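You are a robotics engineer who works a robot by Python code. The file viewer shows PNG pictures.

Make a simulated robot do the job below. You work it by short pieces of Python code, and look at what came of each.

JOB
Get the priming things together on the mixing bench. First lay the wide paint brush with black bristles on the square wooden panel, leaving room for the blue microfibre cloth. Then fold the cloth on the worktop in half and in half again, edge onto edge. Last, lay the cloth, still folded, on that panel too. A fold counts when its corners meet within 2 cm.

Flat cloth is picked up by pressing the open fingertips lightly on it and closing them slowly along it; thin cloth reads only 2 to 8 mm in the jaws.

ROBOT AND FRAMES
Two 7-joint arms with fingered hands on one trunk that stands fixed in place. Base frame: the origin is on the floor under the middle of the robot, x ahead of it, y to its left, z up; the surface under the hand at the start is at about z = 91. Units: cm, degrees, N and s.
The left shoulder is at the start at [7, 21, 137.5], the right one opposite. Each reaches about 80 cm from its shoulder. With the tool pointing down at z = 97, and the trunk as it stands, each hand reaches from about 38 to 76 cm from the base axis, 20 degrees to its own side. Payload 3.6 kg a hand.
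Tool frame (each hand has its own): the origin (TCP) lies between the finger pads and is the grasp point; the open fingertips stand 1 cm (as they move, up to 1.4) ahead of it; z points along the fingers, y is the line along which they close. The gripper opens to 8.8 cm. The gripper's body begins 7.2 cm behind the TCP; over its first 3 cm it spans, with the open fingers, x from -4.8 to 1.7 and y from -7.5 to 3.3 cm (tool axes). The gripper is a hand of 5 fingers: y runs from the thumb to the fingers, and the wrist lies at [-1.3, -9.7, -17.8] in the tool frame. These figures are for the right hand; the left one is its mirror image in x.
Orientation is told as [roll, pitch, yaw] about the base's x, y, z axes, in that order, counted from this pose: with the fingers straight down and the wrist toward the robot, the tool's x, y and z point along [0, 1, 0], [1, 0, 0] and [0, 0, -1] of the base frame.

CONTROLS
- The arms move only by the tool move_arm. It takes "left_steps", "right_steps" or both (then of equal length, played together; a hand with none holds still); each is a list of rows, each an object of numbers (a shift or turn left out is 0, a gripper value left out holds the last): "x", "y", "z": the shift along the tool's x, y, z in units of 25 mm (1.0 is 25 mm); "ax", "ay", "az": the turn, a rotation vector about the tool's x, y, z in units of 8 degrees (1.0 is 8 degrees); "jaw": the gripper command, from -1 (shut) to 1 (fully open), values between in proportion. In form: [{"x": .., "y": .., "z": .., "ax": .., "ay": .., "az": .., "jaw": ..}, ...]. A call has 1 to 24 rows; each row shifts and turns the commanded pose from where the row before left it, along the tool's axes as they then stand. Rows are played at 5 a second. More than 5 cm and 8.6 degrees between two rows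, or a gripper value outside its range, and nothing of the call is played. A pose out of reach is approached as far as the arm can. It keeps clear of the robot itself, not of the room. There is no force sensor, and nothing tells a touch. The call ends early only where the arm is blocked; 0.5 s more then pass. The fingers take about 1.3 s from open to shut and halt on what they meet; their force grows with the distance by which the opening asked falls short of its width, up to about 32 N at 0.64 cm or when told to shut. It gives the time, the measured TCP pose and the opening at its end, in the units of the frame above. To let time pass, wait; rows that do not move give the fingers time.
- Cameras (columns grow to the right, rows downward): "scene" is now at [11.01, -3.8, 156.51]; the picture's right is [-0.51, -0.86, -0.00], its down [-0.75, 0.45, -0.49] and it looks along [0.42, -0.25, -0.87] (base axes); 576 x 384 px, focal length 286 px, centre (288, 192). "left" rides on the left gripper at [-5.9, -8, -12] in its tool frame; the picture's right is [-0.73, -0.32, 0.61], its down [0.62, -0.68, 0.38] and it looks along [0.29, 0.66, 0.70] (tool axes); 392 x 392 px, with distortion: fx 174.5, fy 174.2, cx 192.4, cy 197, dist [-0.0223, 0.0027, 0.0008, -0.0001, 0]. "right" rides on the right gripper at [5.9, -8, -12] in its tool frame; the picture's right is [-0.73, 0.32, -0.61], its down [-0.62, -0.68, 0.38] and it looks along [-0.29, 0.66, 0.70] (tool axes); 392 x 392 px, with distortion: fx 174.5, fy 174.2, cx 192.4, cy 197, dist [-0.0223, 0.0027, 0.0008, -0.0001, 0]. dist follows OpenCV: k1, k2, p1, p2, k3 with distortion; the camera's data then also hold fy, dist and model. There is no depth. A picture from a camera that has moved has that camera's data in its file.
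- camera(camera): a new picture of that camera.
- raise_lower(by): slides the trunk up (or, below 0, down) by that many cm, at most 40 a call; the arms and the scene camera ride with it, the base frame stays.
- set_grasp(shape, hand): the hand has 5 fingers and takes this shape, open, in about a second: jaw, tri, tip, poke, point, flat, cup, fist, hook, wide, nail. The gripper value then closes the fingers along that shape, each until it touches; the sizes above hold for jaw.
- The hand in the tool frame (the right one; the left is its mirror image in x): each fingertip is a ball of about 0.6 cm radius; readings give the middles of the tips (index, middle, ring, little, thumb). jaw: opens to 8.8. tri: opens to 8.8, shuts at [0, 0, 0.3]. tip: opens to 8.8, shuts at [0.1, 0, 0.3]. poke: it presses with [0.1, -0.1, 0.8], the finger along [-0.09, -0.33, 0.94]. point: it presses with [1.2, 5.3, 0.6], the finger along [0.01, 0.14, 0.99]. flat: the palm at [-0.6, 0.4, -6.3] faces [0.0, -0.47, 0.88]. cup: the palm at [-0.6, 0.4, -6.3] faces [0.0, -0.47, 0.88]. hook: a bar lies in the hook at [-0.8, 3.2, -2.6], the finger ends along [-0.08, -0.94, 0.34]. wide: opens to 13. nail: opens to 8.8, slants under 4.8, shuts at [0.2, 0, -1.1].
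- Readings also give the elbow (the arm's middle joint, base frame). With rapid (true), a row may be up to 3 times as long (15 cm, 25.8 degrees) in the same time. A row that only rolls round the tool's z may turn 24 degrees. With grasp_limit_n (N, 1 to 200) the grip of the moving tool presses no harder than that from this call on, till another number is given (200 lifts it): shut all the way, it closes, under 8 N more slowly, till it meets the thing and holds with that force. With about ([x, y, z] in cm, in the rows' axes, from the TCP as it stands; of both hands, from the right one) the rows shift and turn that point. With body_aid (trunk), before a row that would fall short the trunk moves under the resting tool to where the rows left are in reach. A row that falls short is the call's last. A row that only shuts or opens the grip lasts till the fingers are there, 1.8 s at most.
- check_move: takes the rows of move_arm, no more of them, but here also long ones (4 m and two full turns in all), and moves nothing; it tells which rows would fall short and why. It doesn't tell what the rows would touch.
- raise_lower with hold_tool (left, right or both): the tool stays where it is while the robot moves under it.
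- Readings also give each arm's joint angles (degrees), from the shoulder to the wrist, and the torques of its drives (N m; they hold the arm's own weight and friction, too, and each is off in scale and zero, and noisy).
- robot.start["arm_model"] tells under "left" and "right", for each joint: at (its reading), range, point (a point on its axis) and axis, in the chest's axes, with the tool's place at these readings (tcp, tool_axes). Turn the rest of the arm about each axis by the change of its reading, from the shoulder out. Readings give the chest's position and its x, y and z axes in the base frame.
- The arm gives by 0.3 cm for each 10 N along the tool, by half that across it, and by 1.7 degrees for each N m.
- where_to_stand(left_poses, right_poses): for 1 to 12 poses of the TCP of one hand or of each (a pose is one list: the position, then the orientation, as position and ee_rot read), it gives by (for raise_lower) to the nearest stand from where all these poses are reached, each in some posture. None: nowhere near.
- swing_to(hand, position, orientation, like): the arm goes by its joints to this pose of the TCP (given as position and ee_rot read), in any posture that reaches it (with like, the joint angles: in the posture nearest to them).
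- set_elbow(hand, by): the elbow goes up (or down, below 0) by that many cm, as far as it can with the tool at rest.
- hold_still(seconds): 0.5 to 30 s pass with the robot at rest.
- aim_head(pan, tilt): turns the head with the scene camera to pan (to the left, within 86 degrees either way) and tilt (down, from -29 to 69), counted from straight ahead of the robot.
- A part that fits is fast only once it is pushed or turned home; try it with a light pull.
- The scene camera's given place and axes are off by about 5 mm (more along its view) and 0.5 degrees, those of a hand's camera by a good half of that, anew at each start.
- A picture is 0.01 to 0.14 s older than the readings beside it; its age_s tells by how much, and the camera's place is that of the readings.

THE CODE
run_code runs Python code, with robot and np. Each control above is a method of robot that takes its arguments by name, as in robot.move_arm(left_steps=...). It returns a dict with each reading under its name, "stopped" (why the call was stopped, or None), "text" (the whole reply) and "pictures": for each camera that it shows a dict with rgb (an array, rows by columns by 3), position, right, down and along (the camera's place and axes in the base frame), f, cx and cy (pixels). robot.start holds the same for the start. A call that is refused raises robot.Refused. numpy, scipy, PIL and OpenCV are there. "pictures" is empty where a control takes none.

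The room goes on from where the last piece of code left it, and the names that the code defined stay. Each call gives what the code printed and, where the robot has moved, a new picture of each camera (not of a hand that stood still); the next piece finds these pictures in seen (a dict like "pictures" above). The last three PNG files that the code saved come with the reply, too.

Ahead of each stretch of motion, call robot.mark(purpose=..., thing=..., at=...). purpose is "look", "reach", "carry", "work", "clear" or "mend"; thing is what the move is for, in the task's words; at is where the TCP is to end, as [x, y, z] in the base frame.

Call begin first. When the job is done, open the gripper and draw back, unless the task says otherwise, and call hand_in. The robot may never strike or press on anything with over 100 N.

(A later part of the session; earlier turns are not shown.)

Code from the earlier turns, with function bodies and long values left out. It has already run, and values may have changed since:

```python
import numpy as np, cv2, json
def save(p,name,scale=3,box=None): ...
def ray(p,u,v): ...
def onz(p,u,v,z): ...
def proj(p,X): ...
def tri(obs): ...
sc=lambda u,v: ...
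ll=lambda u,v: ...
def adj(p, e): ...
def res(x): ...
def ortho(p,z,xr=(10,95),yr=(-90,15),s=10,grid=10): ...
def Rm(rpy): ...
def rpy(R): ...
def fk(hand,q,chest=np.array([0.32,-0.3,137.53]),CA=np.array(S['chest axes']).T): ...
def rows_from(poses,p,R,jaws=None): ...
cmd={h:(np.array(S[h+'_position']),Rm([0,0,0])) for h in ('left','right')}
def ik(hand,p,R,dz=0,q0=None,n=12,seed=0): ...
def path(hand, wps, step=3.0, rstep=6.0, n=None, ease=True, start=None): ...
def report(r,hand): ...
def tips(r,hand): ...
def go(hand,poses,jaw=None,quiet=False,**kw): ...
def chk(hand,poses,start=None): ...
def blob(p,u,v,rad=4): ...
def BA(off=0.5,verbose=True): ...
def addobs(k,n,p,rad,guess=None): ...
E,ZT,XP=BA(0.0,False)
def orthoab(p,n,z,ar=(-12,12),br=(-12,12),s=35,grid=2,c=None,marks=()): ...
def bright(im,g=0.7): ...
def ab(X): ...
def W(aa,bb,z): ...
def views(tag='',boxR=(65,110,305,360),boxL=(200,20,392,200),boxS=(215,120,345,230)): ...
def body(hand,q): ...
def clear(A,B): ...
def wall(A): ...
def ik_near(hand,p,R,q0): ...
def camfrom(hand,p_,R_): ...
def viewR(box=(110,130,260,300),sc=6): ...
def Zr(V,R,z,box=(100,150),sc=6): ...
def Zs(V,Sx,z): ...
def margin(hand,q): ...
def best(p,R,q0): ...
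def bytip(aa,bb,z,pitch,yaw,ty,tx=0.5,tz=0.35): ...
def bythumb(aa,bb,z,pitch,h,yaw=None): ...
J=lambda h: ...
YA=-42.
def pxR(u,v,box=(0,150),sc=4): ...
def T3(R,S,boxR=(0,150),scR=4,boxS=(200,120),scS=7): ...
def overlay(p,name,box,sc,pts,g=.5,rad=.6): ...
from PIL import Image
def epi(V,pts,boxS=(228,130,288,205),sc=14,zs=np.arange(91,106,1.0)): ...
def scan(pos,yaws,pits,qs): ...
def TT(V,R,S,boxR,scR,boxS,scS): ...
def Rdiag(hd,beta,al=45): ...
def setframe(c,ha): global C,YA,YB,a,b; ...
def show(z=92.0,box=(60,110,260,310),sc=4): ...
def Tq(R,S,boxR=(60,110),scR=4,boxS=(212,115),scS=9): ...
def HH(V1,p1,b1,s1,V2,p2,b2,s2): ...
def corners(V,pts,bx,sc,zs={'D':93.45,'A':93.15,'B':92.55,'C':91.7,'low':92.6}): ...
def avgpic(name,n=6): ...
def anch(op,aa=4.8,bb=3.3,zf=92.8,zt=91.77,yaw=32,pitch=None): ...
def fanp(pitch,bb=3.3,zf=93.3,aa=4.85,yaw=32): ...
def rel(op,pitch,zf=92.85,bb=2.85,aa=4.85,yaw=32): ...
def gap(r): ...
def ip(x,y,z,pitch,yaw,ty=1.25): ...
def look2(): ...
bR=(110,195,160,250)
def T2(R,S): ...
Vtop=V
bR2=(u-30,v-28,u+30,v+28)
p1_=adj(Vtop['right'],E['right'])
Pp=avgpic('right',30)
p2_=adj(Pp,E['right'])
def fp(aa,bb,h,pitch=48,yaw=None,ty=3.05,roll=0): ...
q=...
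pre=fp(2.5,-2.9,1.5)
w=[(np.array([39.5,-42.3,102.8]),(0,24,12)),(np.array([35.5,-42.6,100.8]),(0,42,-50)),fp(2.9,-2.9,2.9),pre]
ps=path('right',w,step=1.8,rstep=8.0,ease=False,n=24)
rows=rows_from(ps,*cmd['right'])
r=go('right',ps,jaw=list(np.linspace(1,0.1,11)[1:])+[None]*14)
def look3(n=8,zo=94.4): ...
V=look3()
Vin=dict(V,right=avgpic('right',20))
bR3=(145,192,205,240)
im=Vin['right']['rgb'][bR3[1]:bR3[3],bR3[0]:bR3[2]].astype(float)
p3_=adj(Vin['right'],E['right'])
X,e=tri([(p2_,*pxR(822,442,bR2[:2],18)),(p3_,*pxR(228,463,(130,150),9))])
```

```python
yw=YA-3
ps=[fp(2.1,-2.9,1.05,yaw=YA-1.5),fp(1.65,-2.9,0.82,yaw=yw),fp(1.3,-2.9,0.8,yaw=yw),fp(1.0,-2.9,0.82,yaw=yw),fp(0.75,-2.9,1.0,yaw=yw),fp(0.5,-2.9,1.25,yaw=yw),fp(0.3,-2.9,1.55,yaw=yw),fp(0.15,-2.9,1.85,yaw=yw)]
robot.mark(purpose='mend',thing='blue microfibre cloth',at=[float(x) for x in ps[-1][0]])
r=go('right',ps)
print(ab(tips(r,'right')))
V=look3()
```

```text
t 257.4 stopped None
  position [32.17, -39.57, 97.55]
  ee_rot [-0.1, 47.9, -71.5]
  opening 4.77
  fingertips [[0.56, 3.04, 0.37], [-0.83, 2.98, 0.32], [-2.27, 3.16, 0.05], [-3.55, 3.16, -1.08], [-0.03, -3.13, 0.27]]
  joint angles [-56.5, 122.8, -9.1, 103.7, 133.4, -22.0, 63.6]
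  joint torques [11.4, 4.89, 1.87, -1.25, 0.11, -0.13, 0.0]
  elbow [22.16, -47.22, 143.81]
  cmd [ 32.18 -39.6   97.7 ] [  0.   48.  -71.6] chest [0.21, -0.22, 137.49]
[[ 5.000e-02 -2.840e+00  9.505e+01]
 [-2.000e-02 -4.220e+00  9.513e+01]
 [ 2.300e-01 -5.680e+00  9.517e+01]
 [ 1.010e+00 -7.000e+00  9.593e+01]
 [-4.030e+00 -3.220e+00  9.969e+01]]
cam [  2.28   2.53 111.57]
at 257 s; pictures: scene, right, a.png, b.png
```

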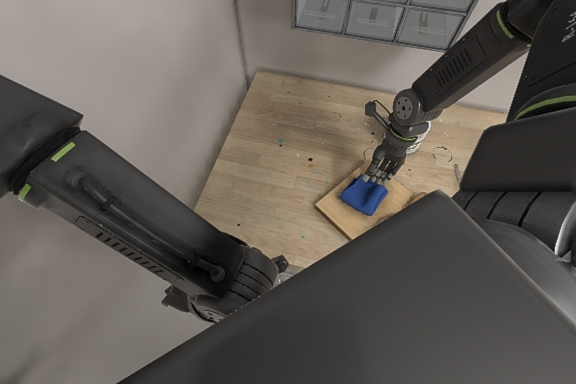

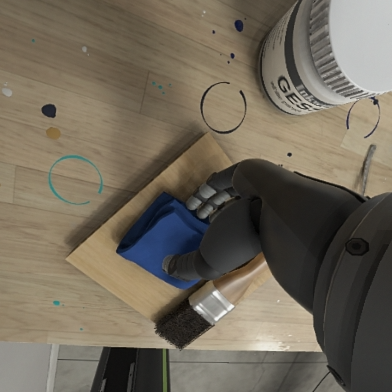

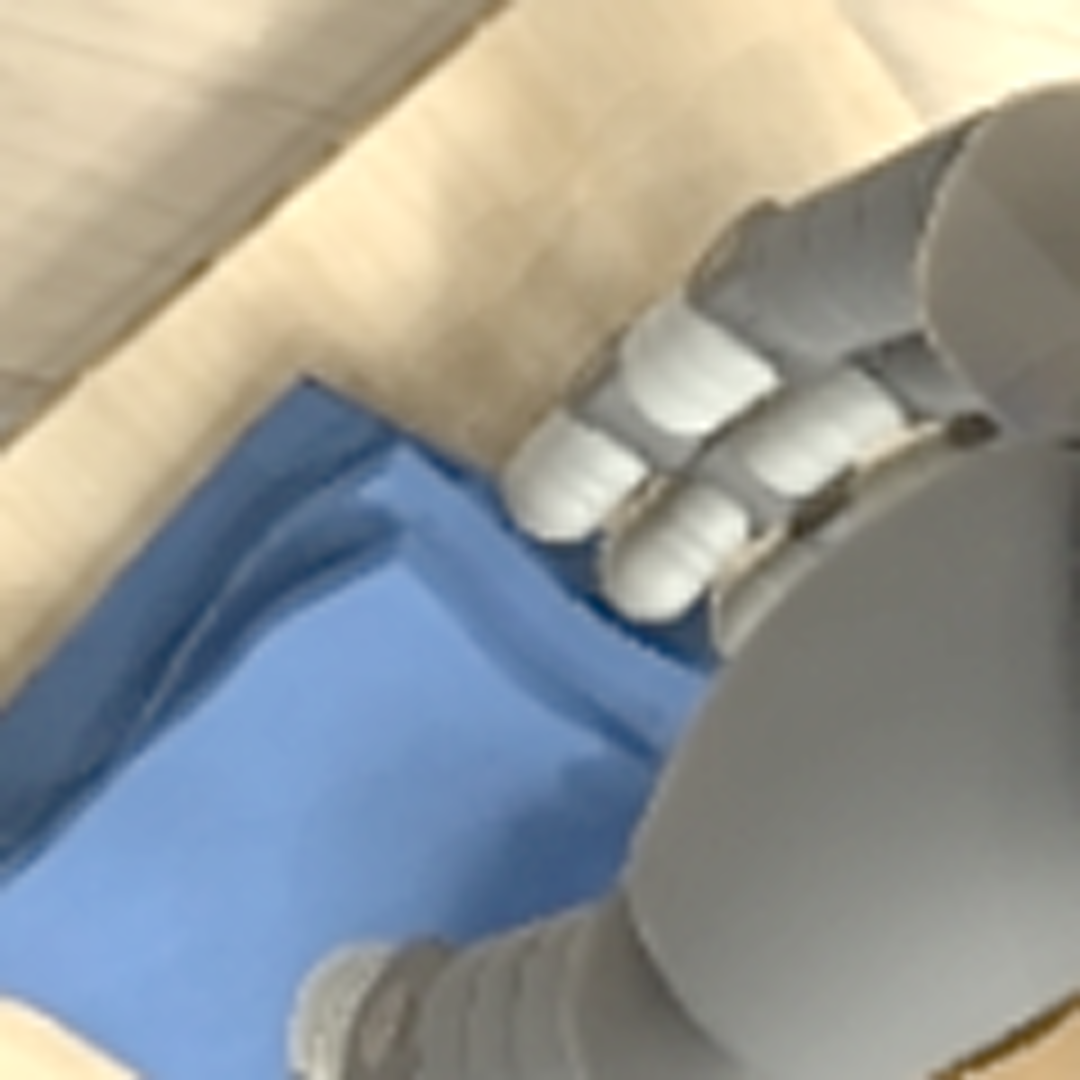

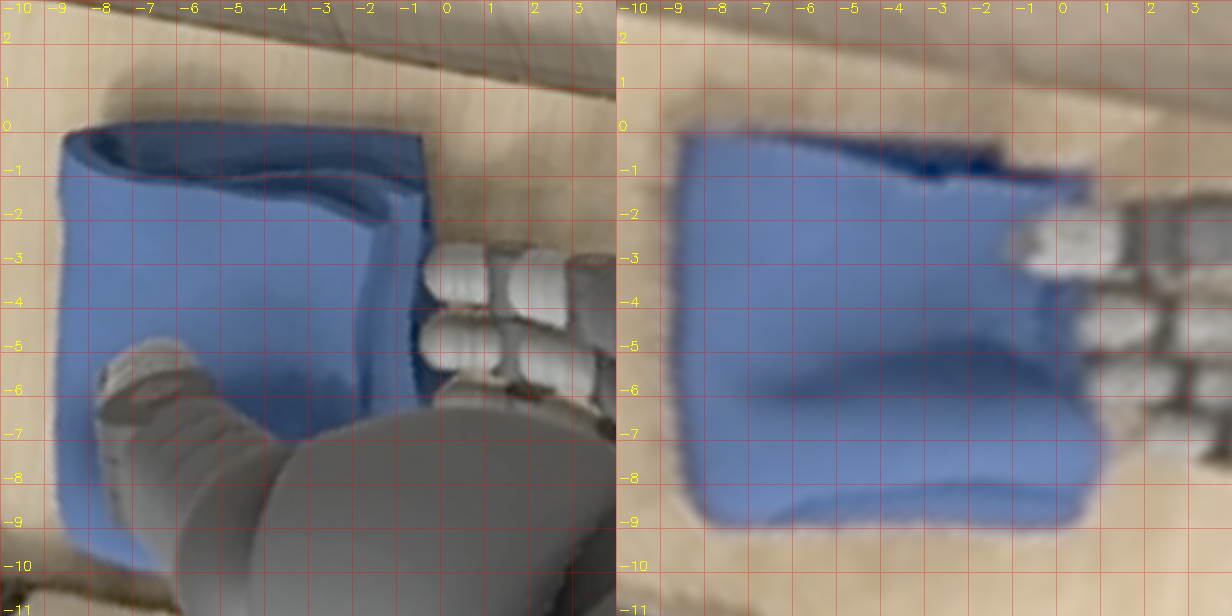

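```python
def zoom(box=(155,184,217,232),n=20,sc=19,g=0.5,mx=(130,130,140)):
    P=avgpic('right',n)
    im=P['rgb'][box[1]:box[3],box[0]:box[2]].astype(float)
    Image.fromarray(cv2.resize((255*np.clip(im/mx,0,1)**g).astype(np.uint8),None,fx=sc,fy=sc,interpolation=cv2.INTER_LANCZOS4)).save('a.png')
    return P
P=zoom()
im=P['rgb'][184:232,155:217,2].astype(float)
Image.fromarray(cv2.resize((255*np.clip((im-15)/70,0,1)).astype(np.uint8),None,fx=19,fy=19,interpolation=cv2.INTER_LANCZOS4)).save('b.png')
S=avgpic('scene',12)
u,v=proj(S,W(-2,-3,95))[0].astype(int)
save(bright(S['rgb'],.55),'c.png',18,(u-30,v-25,u+30,v+27))
```

```text
at 257 s; pictures: a.png, b.png, c.png
```

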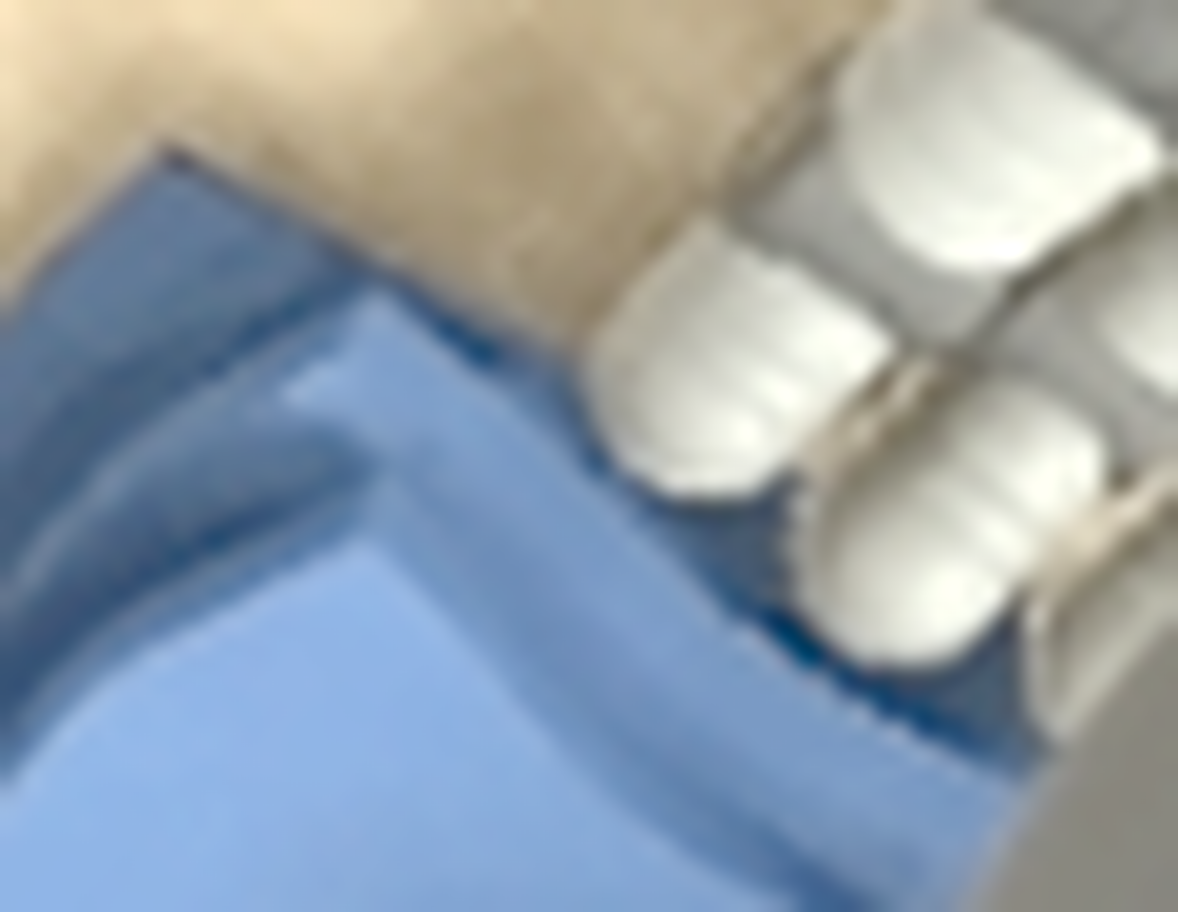

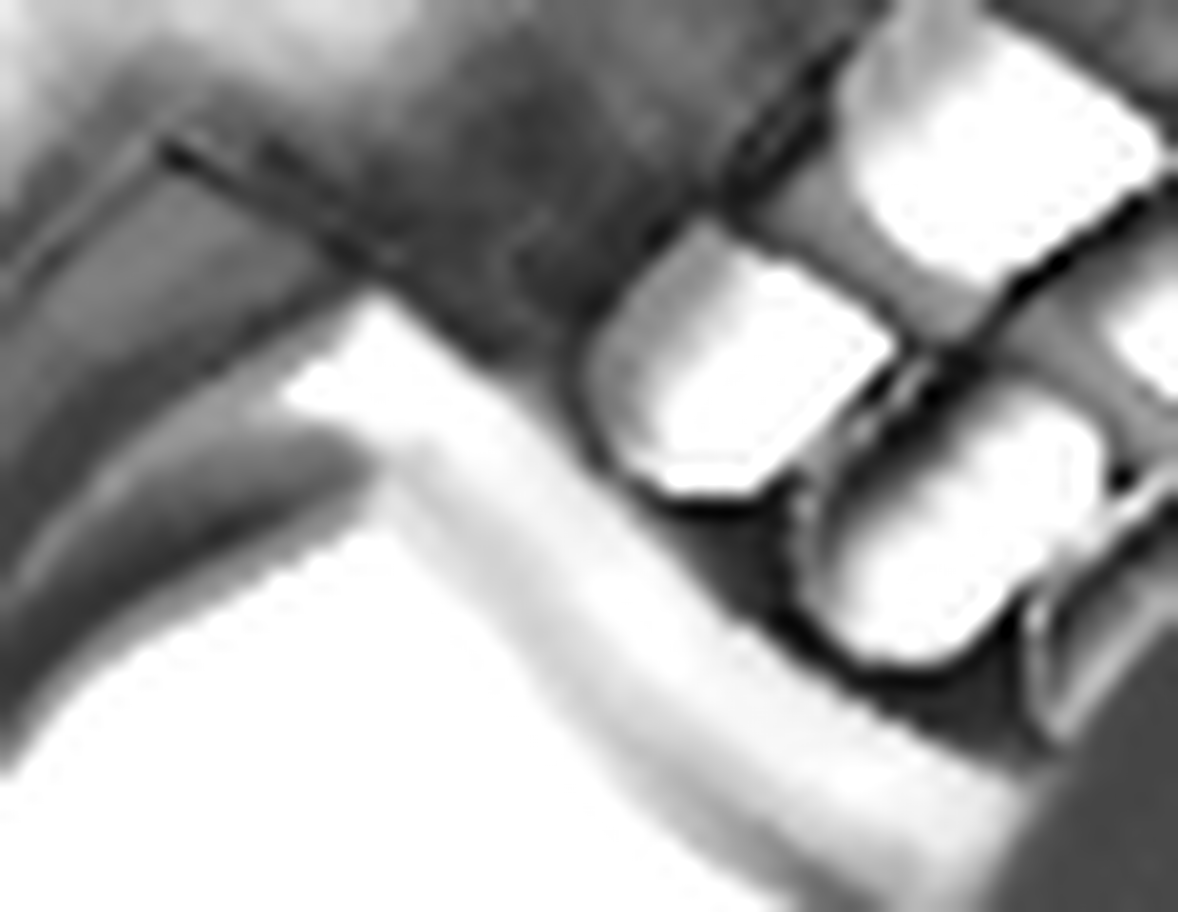

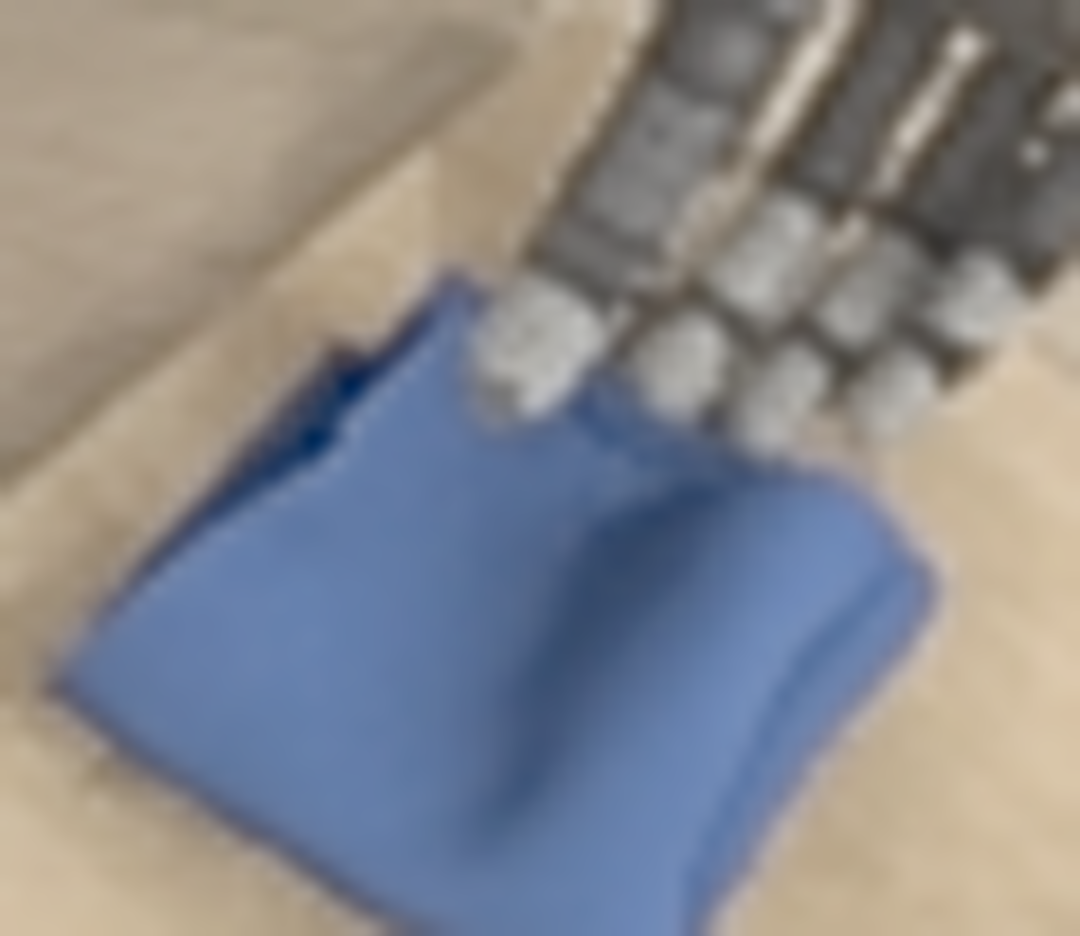

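```python
ps=[fp(0.15-0.25*s,-2.9+1.25*s,1.85+0.35*s,yaw=yw) for s in (0.1,0.28,0.48,0.68,0.87,1.0)]
robot.mark(purpose='mend',thing='blue microfibre cloth',at=[float(x) for x in ps[-1][0]])
r=go('right',ps)
np.set_printoptions(suppress=True)
print(ab(tips(r,'right')))
V=look3()
P=zoom()
```

```text
t 258.9 stopped None
  position [33.2, -39.01, 98.0]
  ee_rot [-0.1, 47.9, -71.5]
  opening 4.77
  fingertips [[0.56, 3.04, 0.37], [-0.83, 2.98, 0.32], [-2.27, 3.16, 0.05], [-3.55, 3.16, -1.08], [-0.03, -3.13, 0.27]]
  joint angles [-57.2, 124.3, -7.4, 103.5, 133.9, -22.5, 64.9]
  joint torques [11.78, 4.77, 2.03, -1.52, 0.05, -0.14, -0.08]
  elbow [22.87, -46.2, 144.14]
  cmd [ 33.25 -38.91  98.05] [  0.   48.  -71.6] chest [0.24, -0.21, 137.49]
[[ -0.09  -1.67  95.5 ]
 [ -0.16  -3.06  95.58]
 [  0.09  -4.51  95.62]
 [  0.86  -5.83  96.38]
 [ -4.18  -2.06 100.14]]
cam [  1.87   3.77 111.95]
at 259 s; pictures: scene, right, b.png, a.png
```

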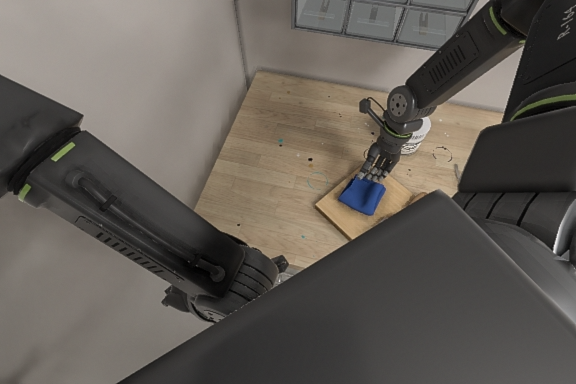

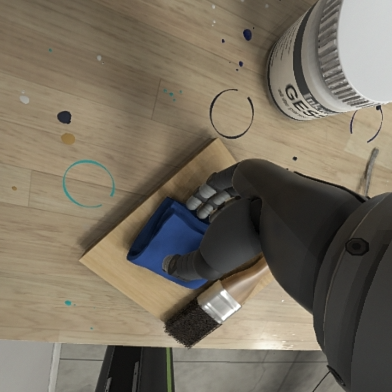

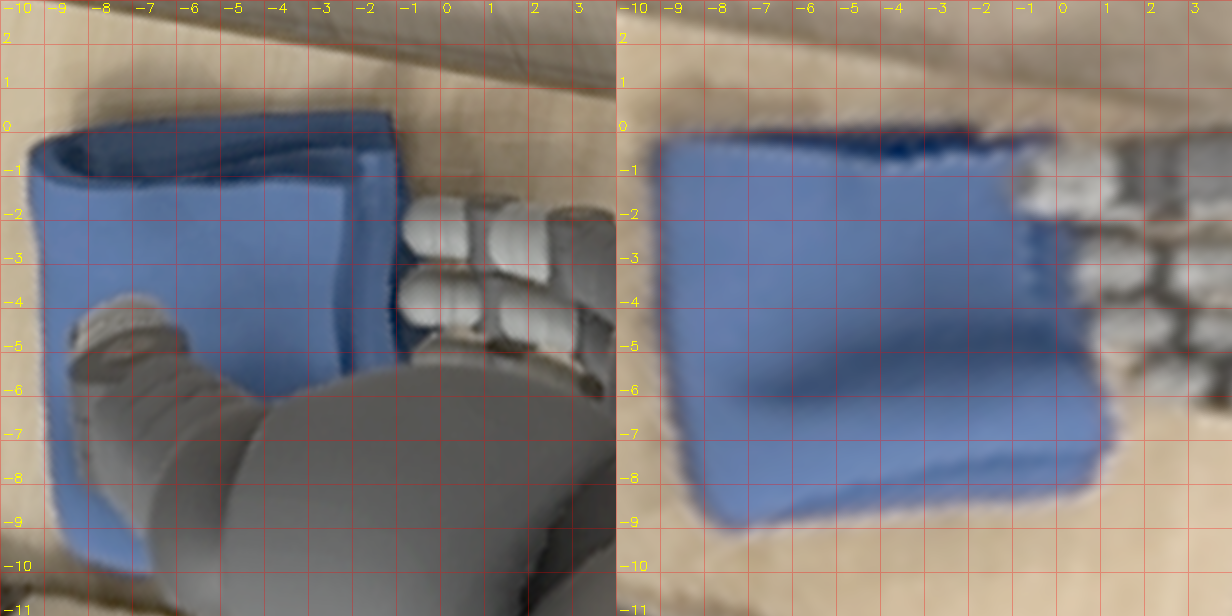

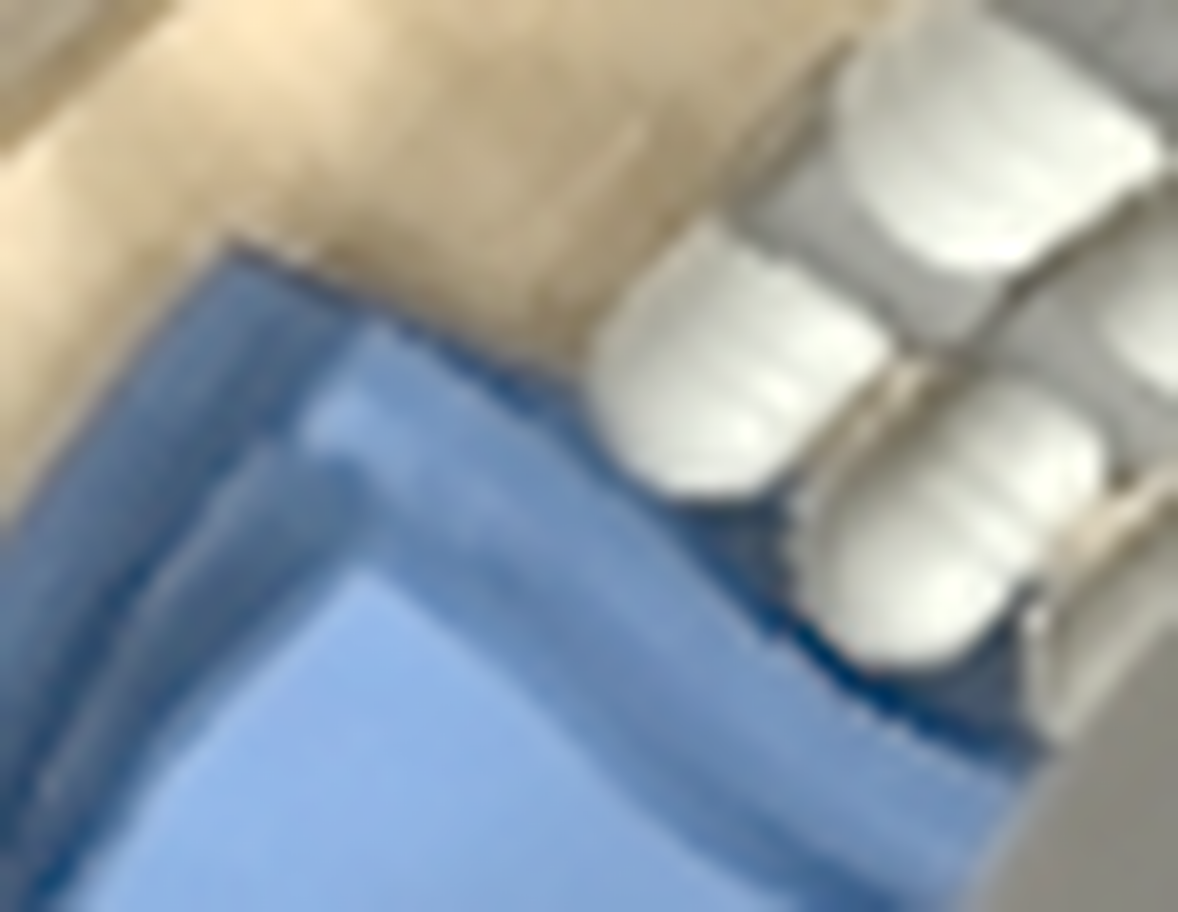

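```python
ps=[fp(aa,bb,h,yaw=yw) for aa,bb,h in [(-0.1,-1.45,2.2),(-0.1,-1.25,2.05),(-0.05,-1.1,1.75),(0.0,-1.0,1.4),(0.15,-0.95,1.05),(0.45,-0.92,0.85),(0.9,-0.92,0.85),(1.5,-1.0,1.0),(2.0,-1.2,1.4)]]
robot.mark(purpose='mend',thing='blue microfibre cloth',at=[float(x) for x in ps[-1][0]])
r=go('right',ps)
print(ab(tips(r,'right')))
V=look3()
bR4=(135,188,197,236)
P=zoom(box=bR4,mx=(150,150,160))
```

```text
t 261.1 stopped None
  position [34.33, -40.77, 97.23]
  ee_rot [-0.1, 48.0, -71.4]
  opening 4.77
  fingertips [[0.56, 3.04, 0.37], [-0.83, 2.98, 0.32], [-2.27, 3.16, 0.05], [-3.55, 3.16, -1.08], [-0.03, -3.13, 0.27]]
  joint angles [-60.7, 121.3, -2.6, 97.4, 134.2, -26.9, 61.9]
  joint torques [11.65, 4.16, 1.92, -1.68, 0.01, -0.13, -0.06]
  elbow [22.12, -47.58, 142.65]
  cmd [ 34.44 -40.7   97.25] [  0.   48.  -71.6] chest [0.21, -0.24, 137.49]
[[ 1.95 -1.26 94.72]
 [ 1.88 -2.65 94.8 ]
 [ 2.14 -4.1  94.85]
 [ 2.91 -5.42 95.61]
 [-2.12 -1.65 99.38]]
cam [  4.06   4.18 111.12]
at 261 s; pictures: scene, right, b.png, a.png
```

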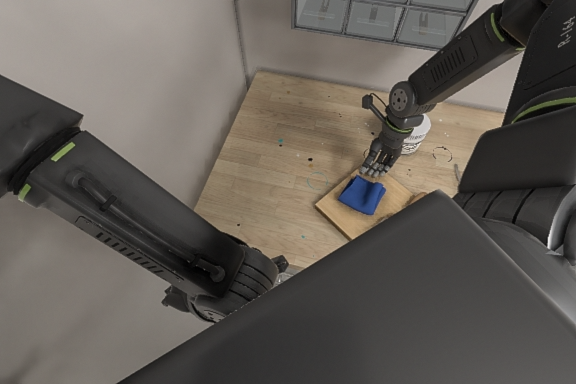

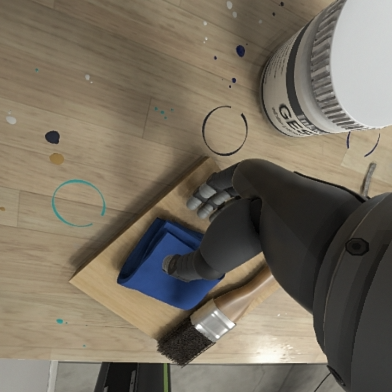

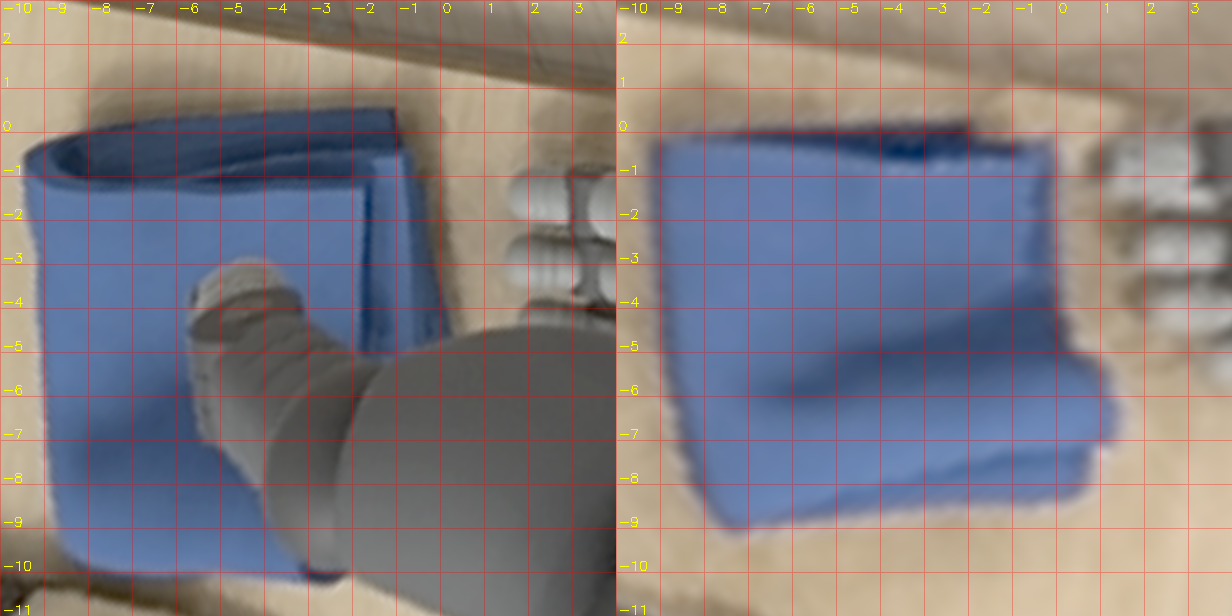

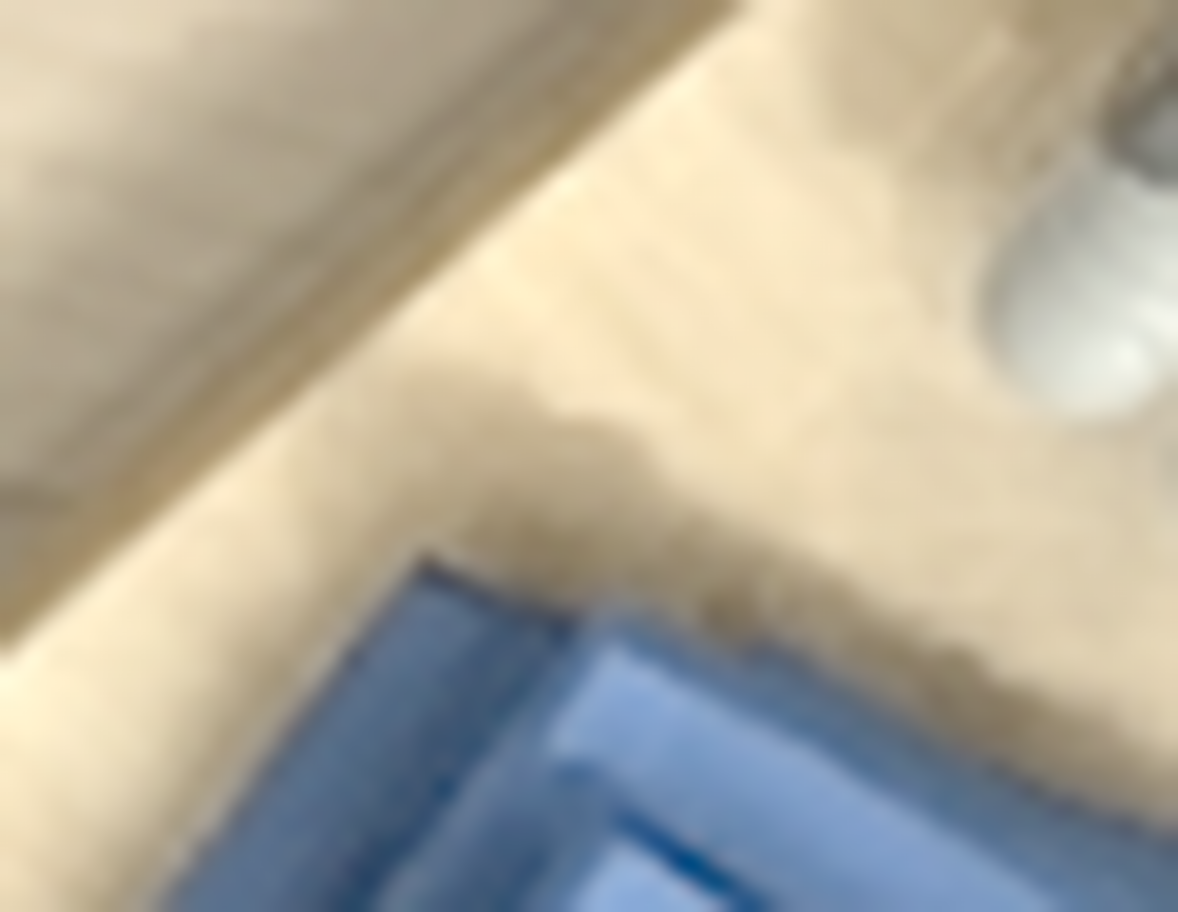

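```python
p4_=adj(P,E['right'])
def dists(pr,pts,box,sc):
    o={k:ab(onz(pr,*pxR(u,v,box,sc),z)) for k,(u,v,z) in pts.items()}
    print({k:v[:2].tolist() for k,v in o.items()},{k+l:round(float(np.linalg.norm((o[k]-o[l])[:2])),2) for k,l in ('CB','CD','CA','AD','AB','BD')})
for zb in (94.05,94.35):
    dists(p4_,{'C':(425,545,93.45),'B':(770,642,zb),'A':(618,645,95.5),'D':(615,835,96.2)},bR4[:2],19)
    dists(p3_,{'C':(210,182,93.45),'B':(585,322,zb),'A':(455,265,95.5),'D':(452,485,96.2)},bR3[:2],20)
```

```text
{'C': [-1.28, 0.39], 'B': [-0.46, -1.33], 'A': [-0.52, -0.27], 'D': [-1.09, -0.66]} {'CB': 1.91, 'CD': 1.07, 'CA': 1.01, 'AD': 0.69, 'AB': 1.06, 'BD': 0.92}
{'C': [0.18, -0.29], 'B': [0.96, -2.12], 'A': [1.08, -1.07], 'D': [0.43, -1.58]} {'CB': 1.99, 'CD': 1.31, 'CA': 1.19, 'AD': 0.83, 'AB': 1.06, 'BD': 0.76}
{'C': [-1.28, 0.39], 'B': [-0.38, -1.24], 'A': [-0.52, -0.27], 'D': [-1.09, -0.66]} {'CB': 1.86, 'CD': 1.07, 'CA': 1.01, 'AD': 0.69, 'AB': 0.98, 'BD': 0.92}
{'C': [0.18, -0.29], 'B': [1.02, -2.03], 'A': [1.08, -1.07], 'D': [0.43, -1.58]} {'CB': 1.93, 'CD': 1.31, 'CA': 1.19, 'AD': 0.83, 'AB': 0.96, 'BD': 0.74}
at 261 s; pictures: none, as the robot has not moved
```

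```python
P0=avgpic('right',40)
r=robot.hold_still(seconds=3)
P1=avgpic('right',40)
def bl_(P): 
    g=P['rgb'].astype(float);return g
from scipy.optimize import minimize
def shift(P0,P1,u,v,h=4):
    A_=bl_(P0).astype(np.float32);B_=bl_(P1).astype(np.float32)
    def f(d):
        x=cv2.getRectSubPix(A_[...,0],(2*h+1,2*h+1),(u,v));y=cv2.getRectSubPix(B_[...,0],(2*h+1,2*h+1),(u+d[0],v+d[1]))
        x2=cv2.getRectSubPix(A_[...,2],(2*h+1,2*h+1),(u,v));y2=cv2.getRectSubPix(B_[...,2],(2*h+1,2*h+1),(u+d[0],v+d[1]))
        e=np.r_[(x-x.mean()-y+y.mean()).ravel(),(x2-x2.mean()-y2+y2.mean()).ravel()];return float((e**2).sum())
    return minimize(f,[0.05,0.05],method='Nelder-Mead',options=dict(xatol=.005,initial_simplex=[[0,0],[.3,0],[0,.3]])).x.round(2)
for k,(u,v) in {'C':(425,545),'B':(770,642),'A':(618,630),'D':(615,835)}.items():
    print(k,shift(P0,P1,*pxR(u,v,bR4[:2],19),h=3))
print('panel corner',shift(P0,P1,207,157))
bx=(150,208,186,236)
f_=lambda P:cv2.resize((255*np.clip(P['rgb'][bx[1]:bx[3],bx[0]:bx[2]].astype(float)/[140,140,140],0,1)**0.6).astype(np.uint8),None,fx=30,fy=30,interpolation=cv2.INTER_LANCZOS4)
Image.fromarray(f_(P0)).save('a.png');Image.fromarray(f_(P1)).save('b.png')
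```

```text
C [ 0.03 -0.04]
B [ 0.04 -0.19]
A [ 0.09 -0.1 ]
D [ 0.07 -0.02]
panel corner [ 0.12 -0.03]
at 264 s; pictures: scene, a.png, b.png
```

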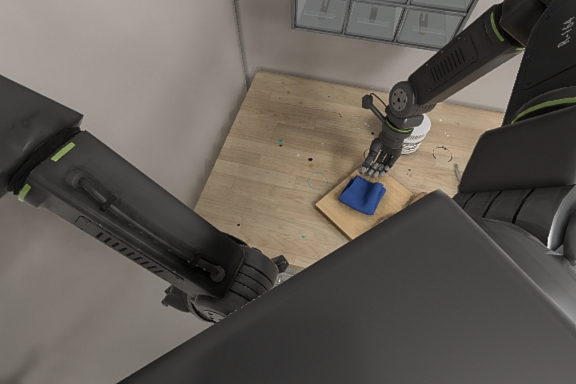

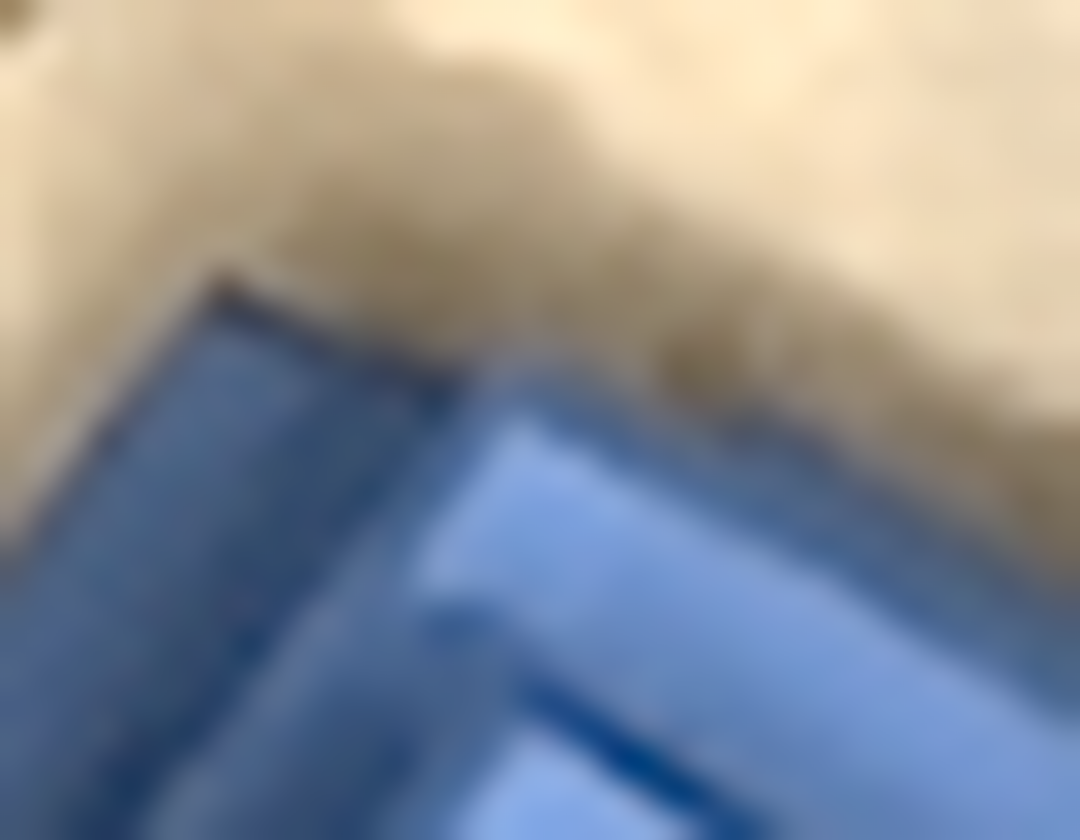

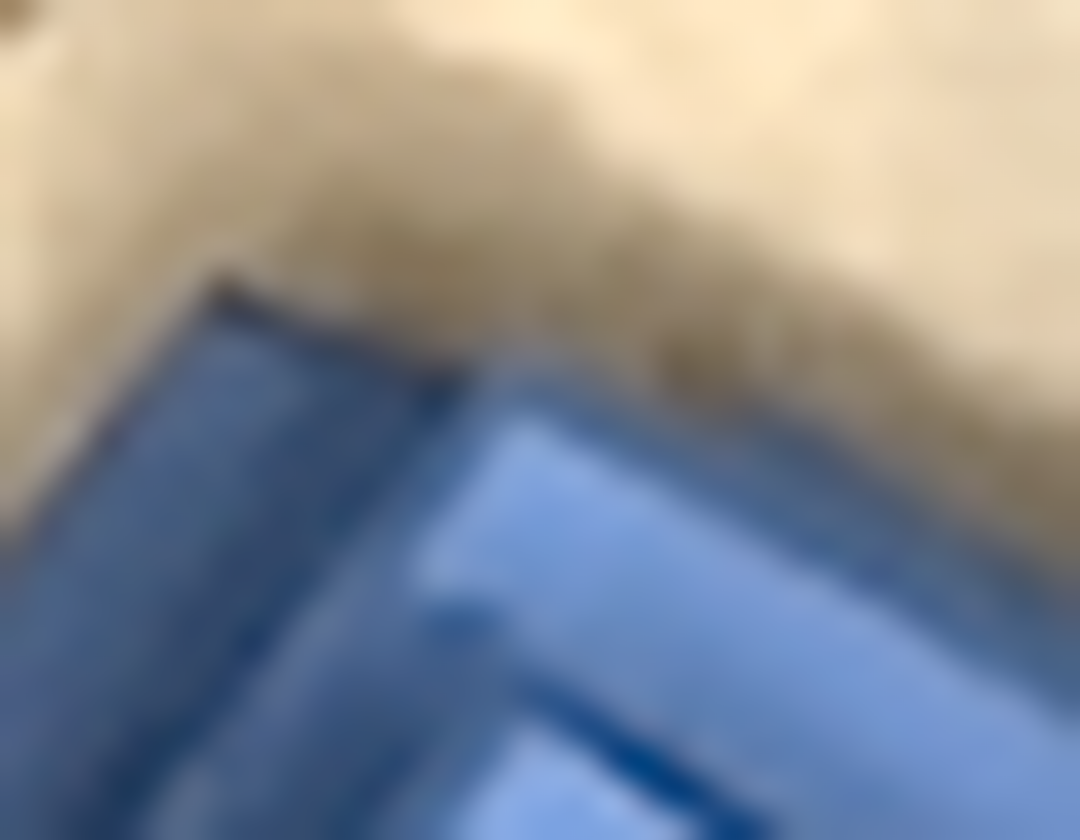

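```python
p5_=adj(P1,E['right'])
for zb in (94.0,94.2,94.4):
    dists(p5_,{'C':(222,265,93.45),'B':(765,395,zb),'A':(525,415,95.4),'D':(520,720,96.1)},bx[:2],30)
fl=np.array([34.5,-26.4,93.4]);fr=np.array([38.5,-46.1,93.4])
S=avgpic('scene',12);s_=adj(S,E['scene'])
tiles=[]
for pr_,P_ in ((p5_,P1),(s_,S)):
    row=[]
    for X in (fl,fr):
        row.append(ortho(dict(pr_,rgb=bright(P_['rgb'])),93.4,xr=(X[0]-2,X[0]+2),yr=(X[1]-2,X[1]+2),s=100,grid=1)[:400,:400])
    tiles.append(np.hstack(row))
Image.fromarray(np.vstack(tiles)).save('b.png')
```

```text
{'C': [-1.32, 0.39], 'B': [-0.45, -1.28], 'A': [-0.57, -0.26], 'D': [-1.16, -0.67]} {'CB': 1.88, 'CD': 1.07, 'CA': 0.99, 'AD': 0.72, 'AB': 1.03, 'BD': 0.94}
{'C': [-1.32, 0.39], 'B': [-0.39, -1.22], 'A': [-0.57, -0.26], 'D': [-1.16, -0.67]} {'CB': 1.86, 'CD': 1.07, 'CA': 0.99, 'AD': 0.72, 'AB': 0.98, 'BD': 0.95}
{'C': [-1.32, 0.39], 'B': [-0.34, -1.16], 'A': [-0.57, -0.26], 'D': [-1.16, -0.67]} {'CB': 1.83, 'CD': 1.07, 'CA': 0.99, 'AD': 0.72, 'AB': 0.93, 'BD': 0.96}
at 264 s; pictures: b.png
```

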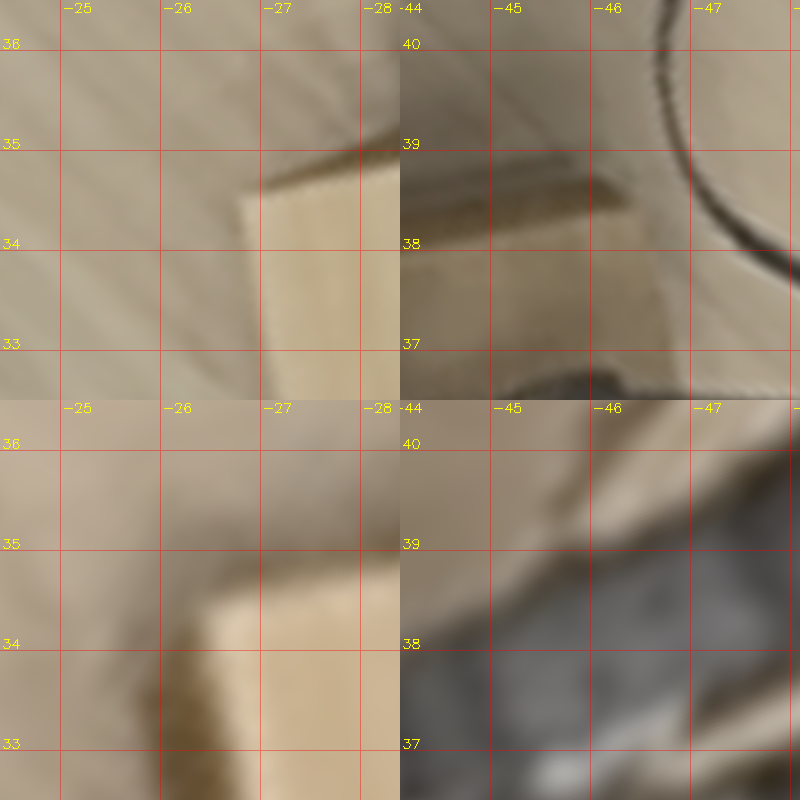

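```python
P_,R_=cmd['right']
w=[(P_+np.array([0.3,-0.2,3.0]),R_),(np.array([38.5,-38.5,108.0]),(0,36,-60))]
ps=path('right',w,step=2.2,rstep=5)
o=chk('right',ps)
if o['text'].startswith('every row'):
    robot.mark(purpose='clear',thing='blue microfibre cloth',at=[float(x) for x in ps[-1][0]])
    n=len(ps)
    r=go('right',ps,jaw=[None,None]+list(np.linspace(0.1,1,n-1)[1:]))
    V={k:avgpic(k,10) for k in ('right','scene')}
    save(bright(V['right']['rgb'],.6),'a.png',3)
    Image.fromarray(np.hstack([ortho(adj(dict(V[k],rgb=bright(V[k]['rgb'])),E[k]),94,xr=(10,44),yr=(-58,-22),s=20,grid=5) for k in ('right','scene')])).save('b.png')
    save(bright(V['scene']['rgb']),'c.png',2)
```

```text
every row is in reach
right fingertips at the last pose, as now bent (base frame): [[40.1, -40.2, 106.0], [38.9, -40.9, 106.0], [37.8, -41.8, 106.1], [37.1, -43.0, 106.9], [37.2, -36.1, 109.5]]
t 266.0 stopped None
  position [38.39, -38.48, 108.04]
  ee_rot [-0.3, 36.1, -60.1]
  opening 8.2
  fingertips [[0.52, 5.0, 0.21], [-0.95, 4.93, 0.36], [-2.29, 4.99, -0.04], [-3.65, 4.81, -1.58], [-0.04, -5.02, 0.01]]
  joint angles [-38.3, 137.1, -11.9, 111.7, 122.1, -28.4, 75.4]
  joint torques [12.47, 5.27, 2.1, -2.4, -0.07, -0.04, -0.04]
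  elbow [22.97, -42.29, 153.18]
  cmd [ 38.5 -38.5 108. ] [  0.  36. -60.] chest [0.23, -0.17, 137.47]
at 271 s; pictures: scene, right, a.png, b.png, c.png
```

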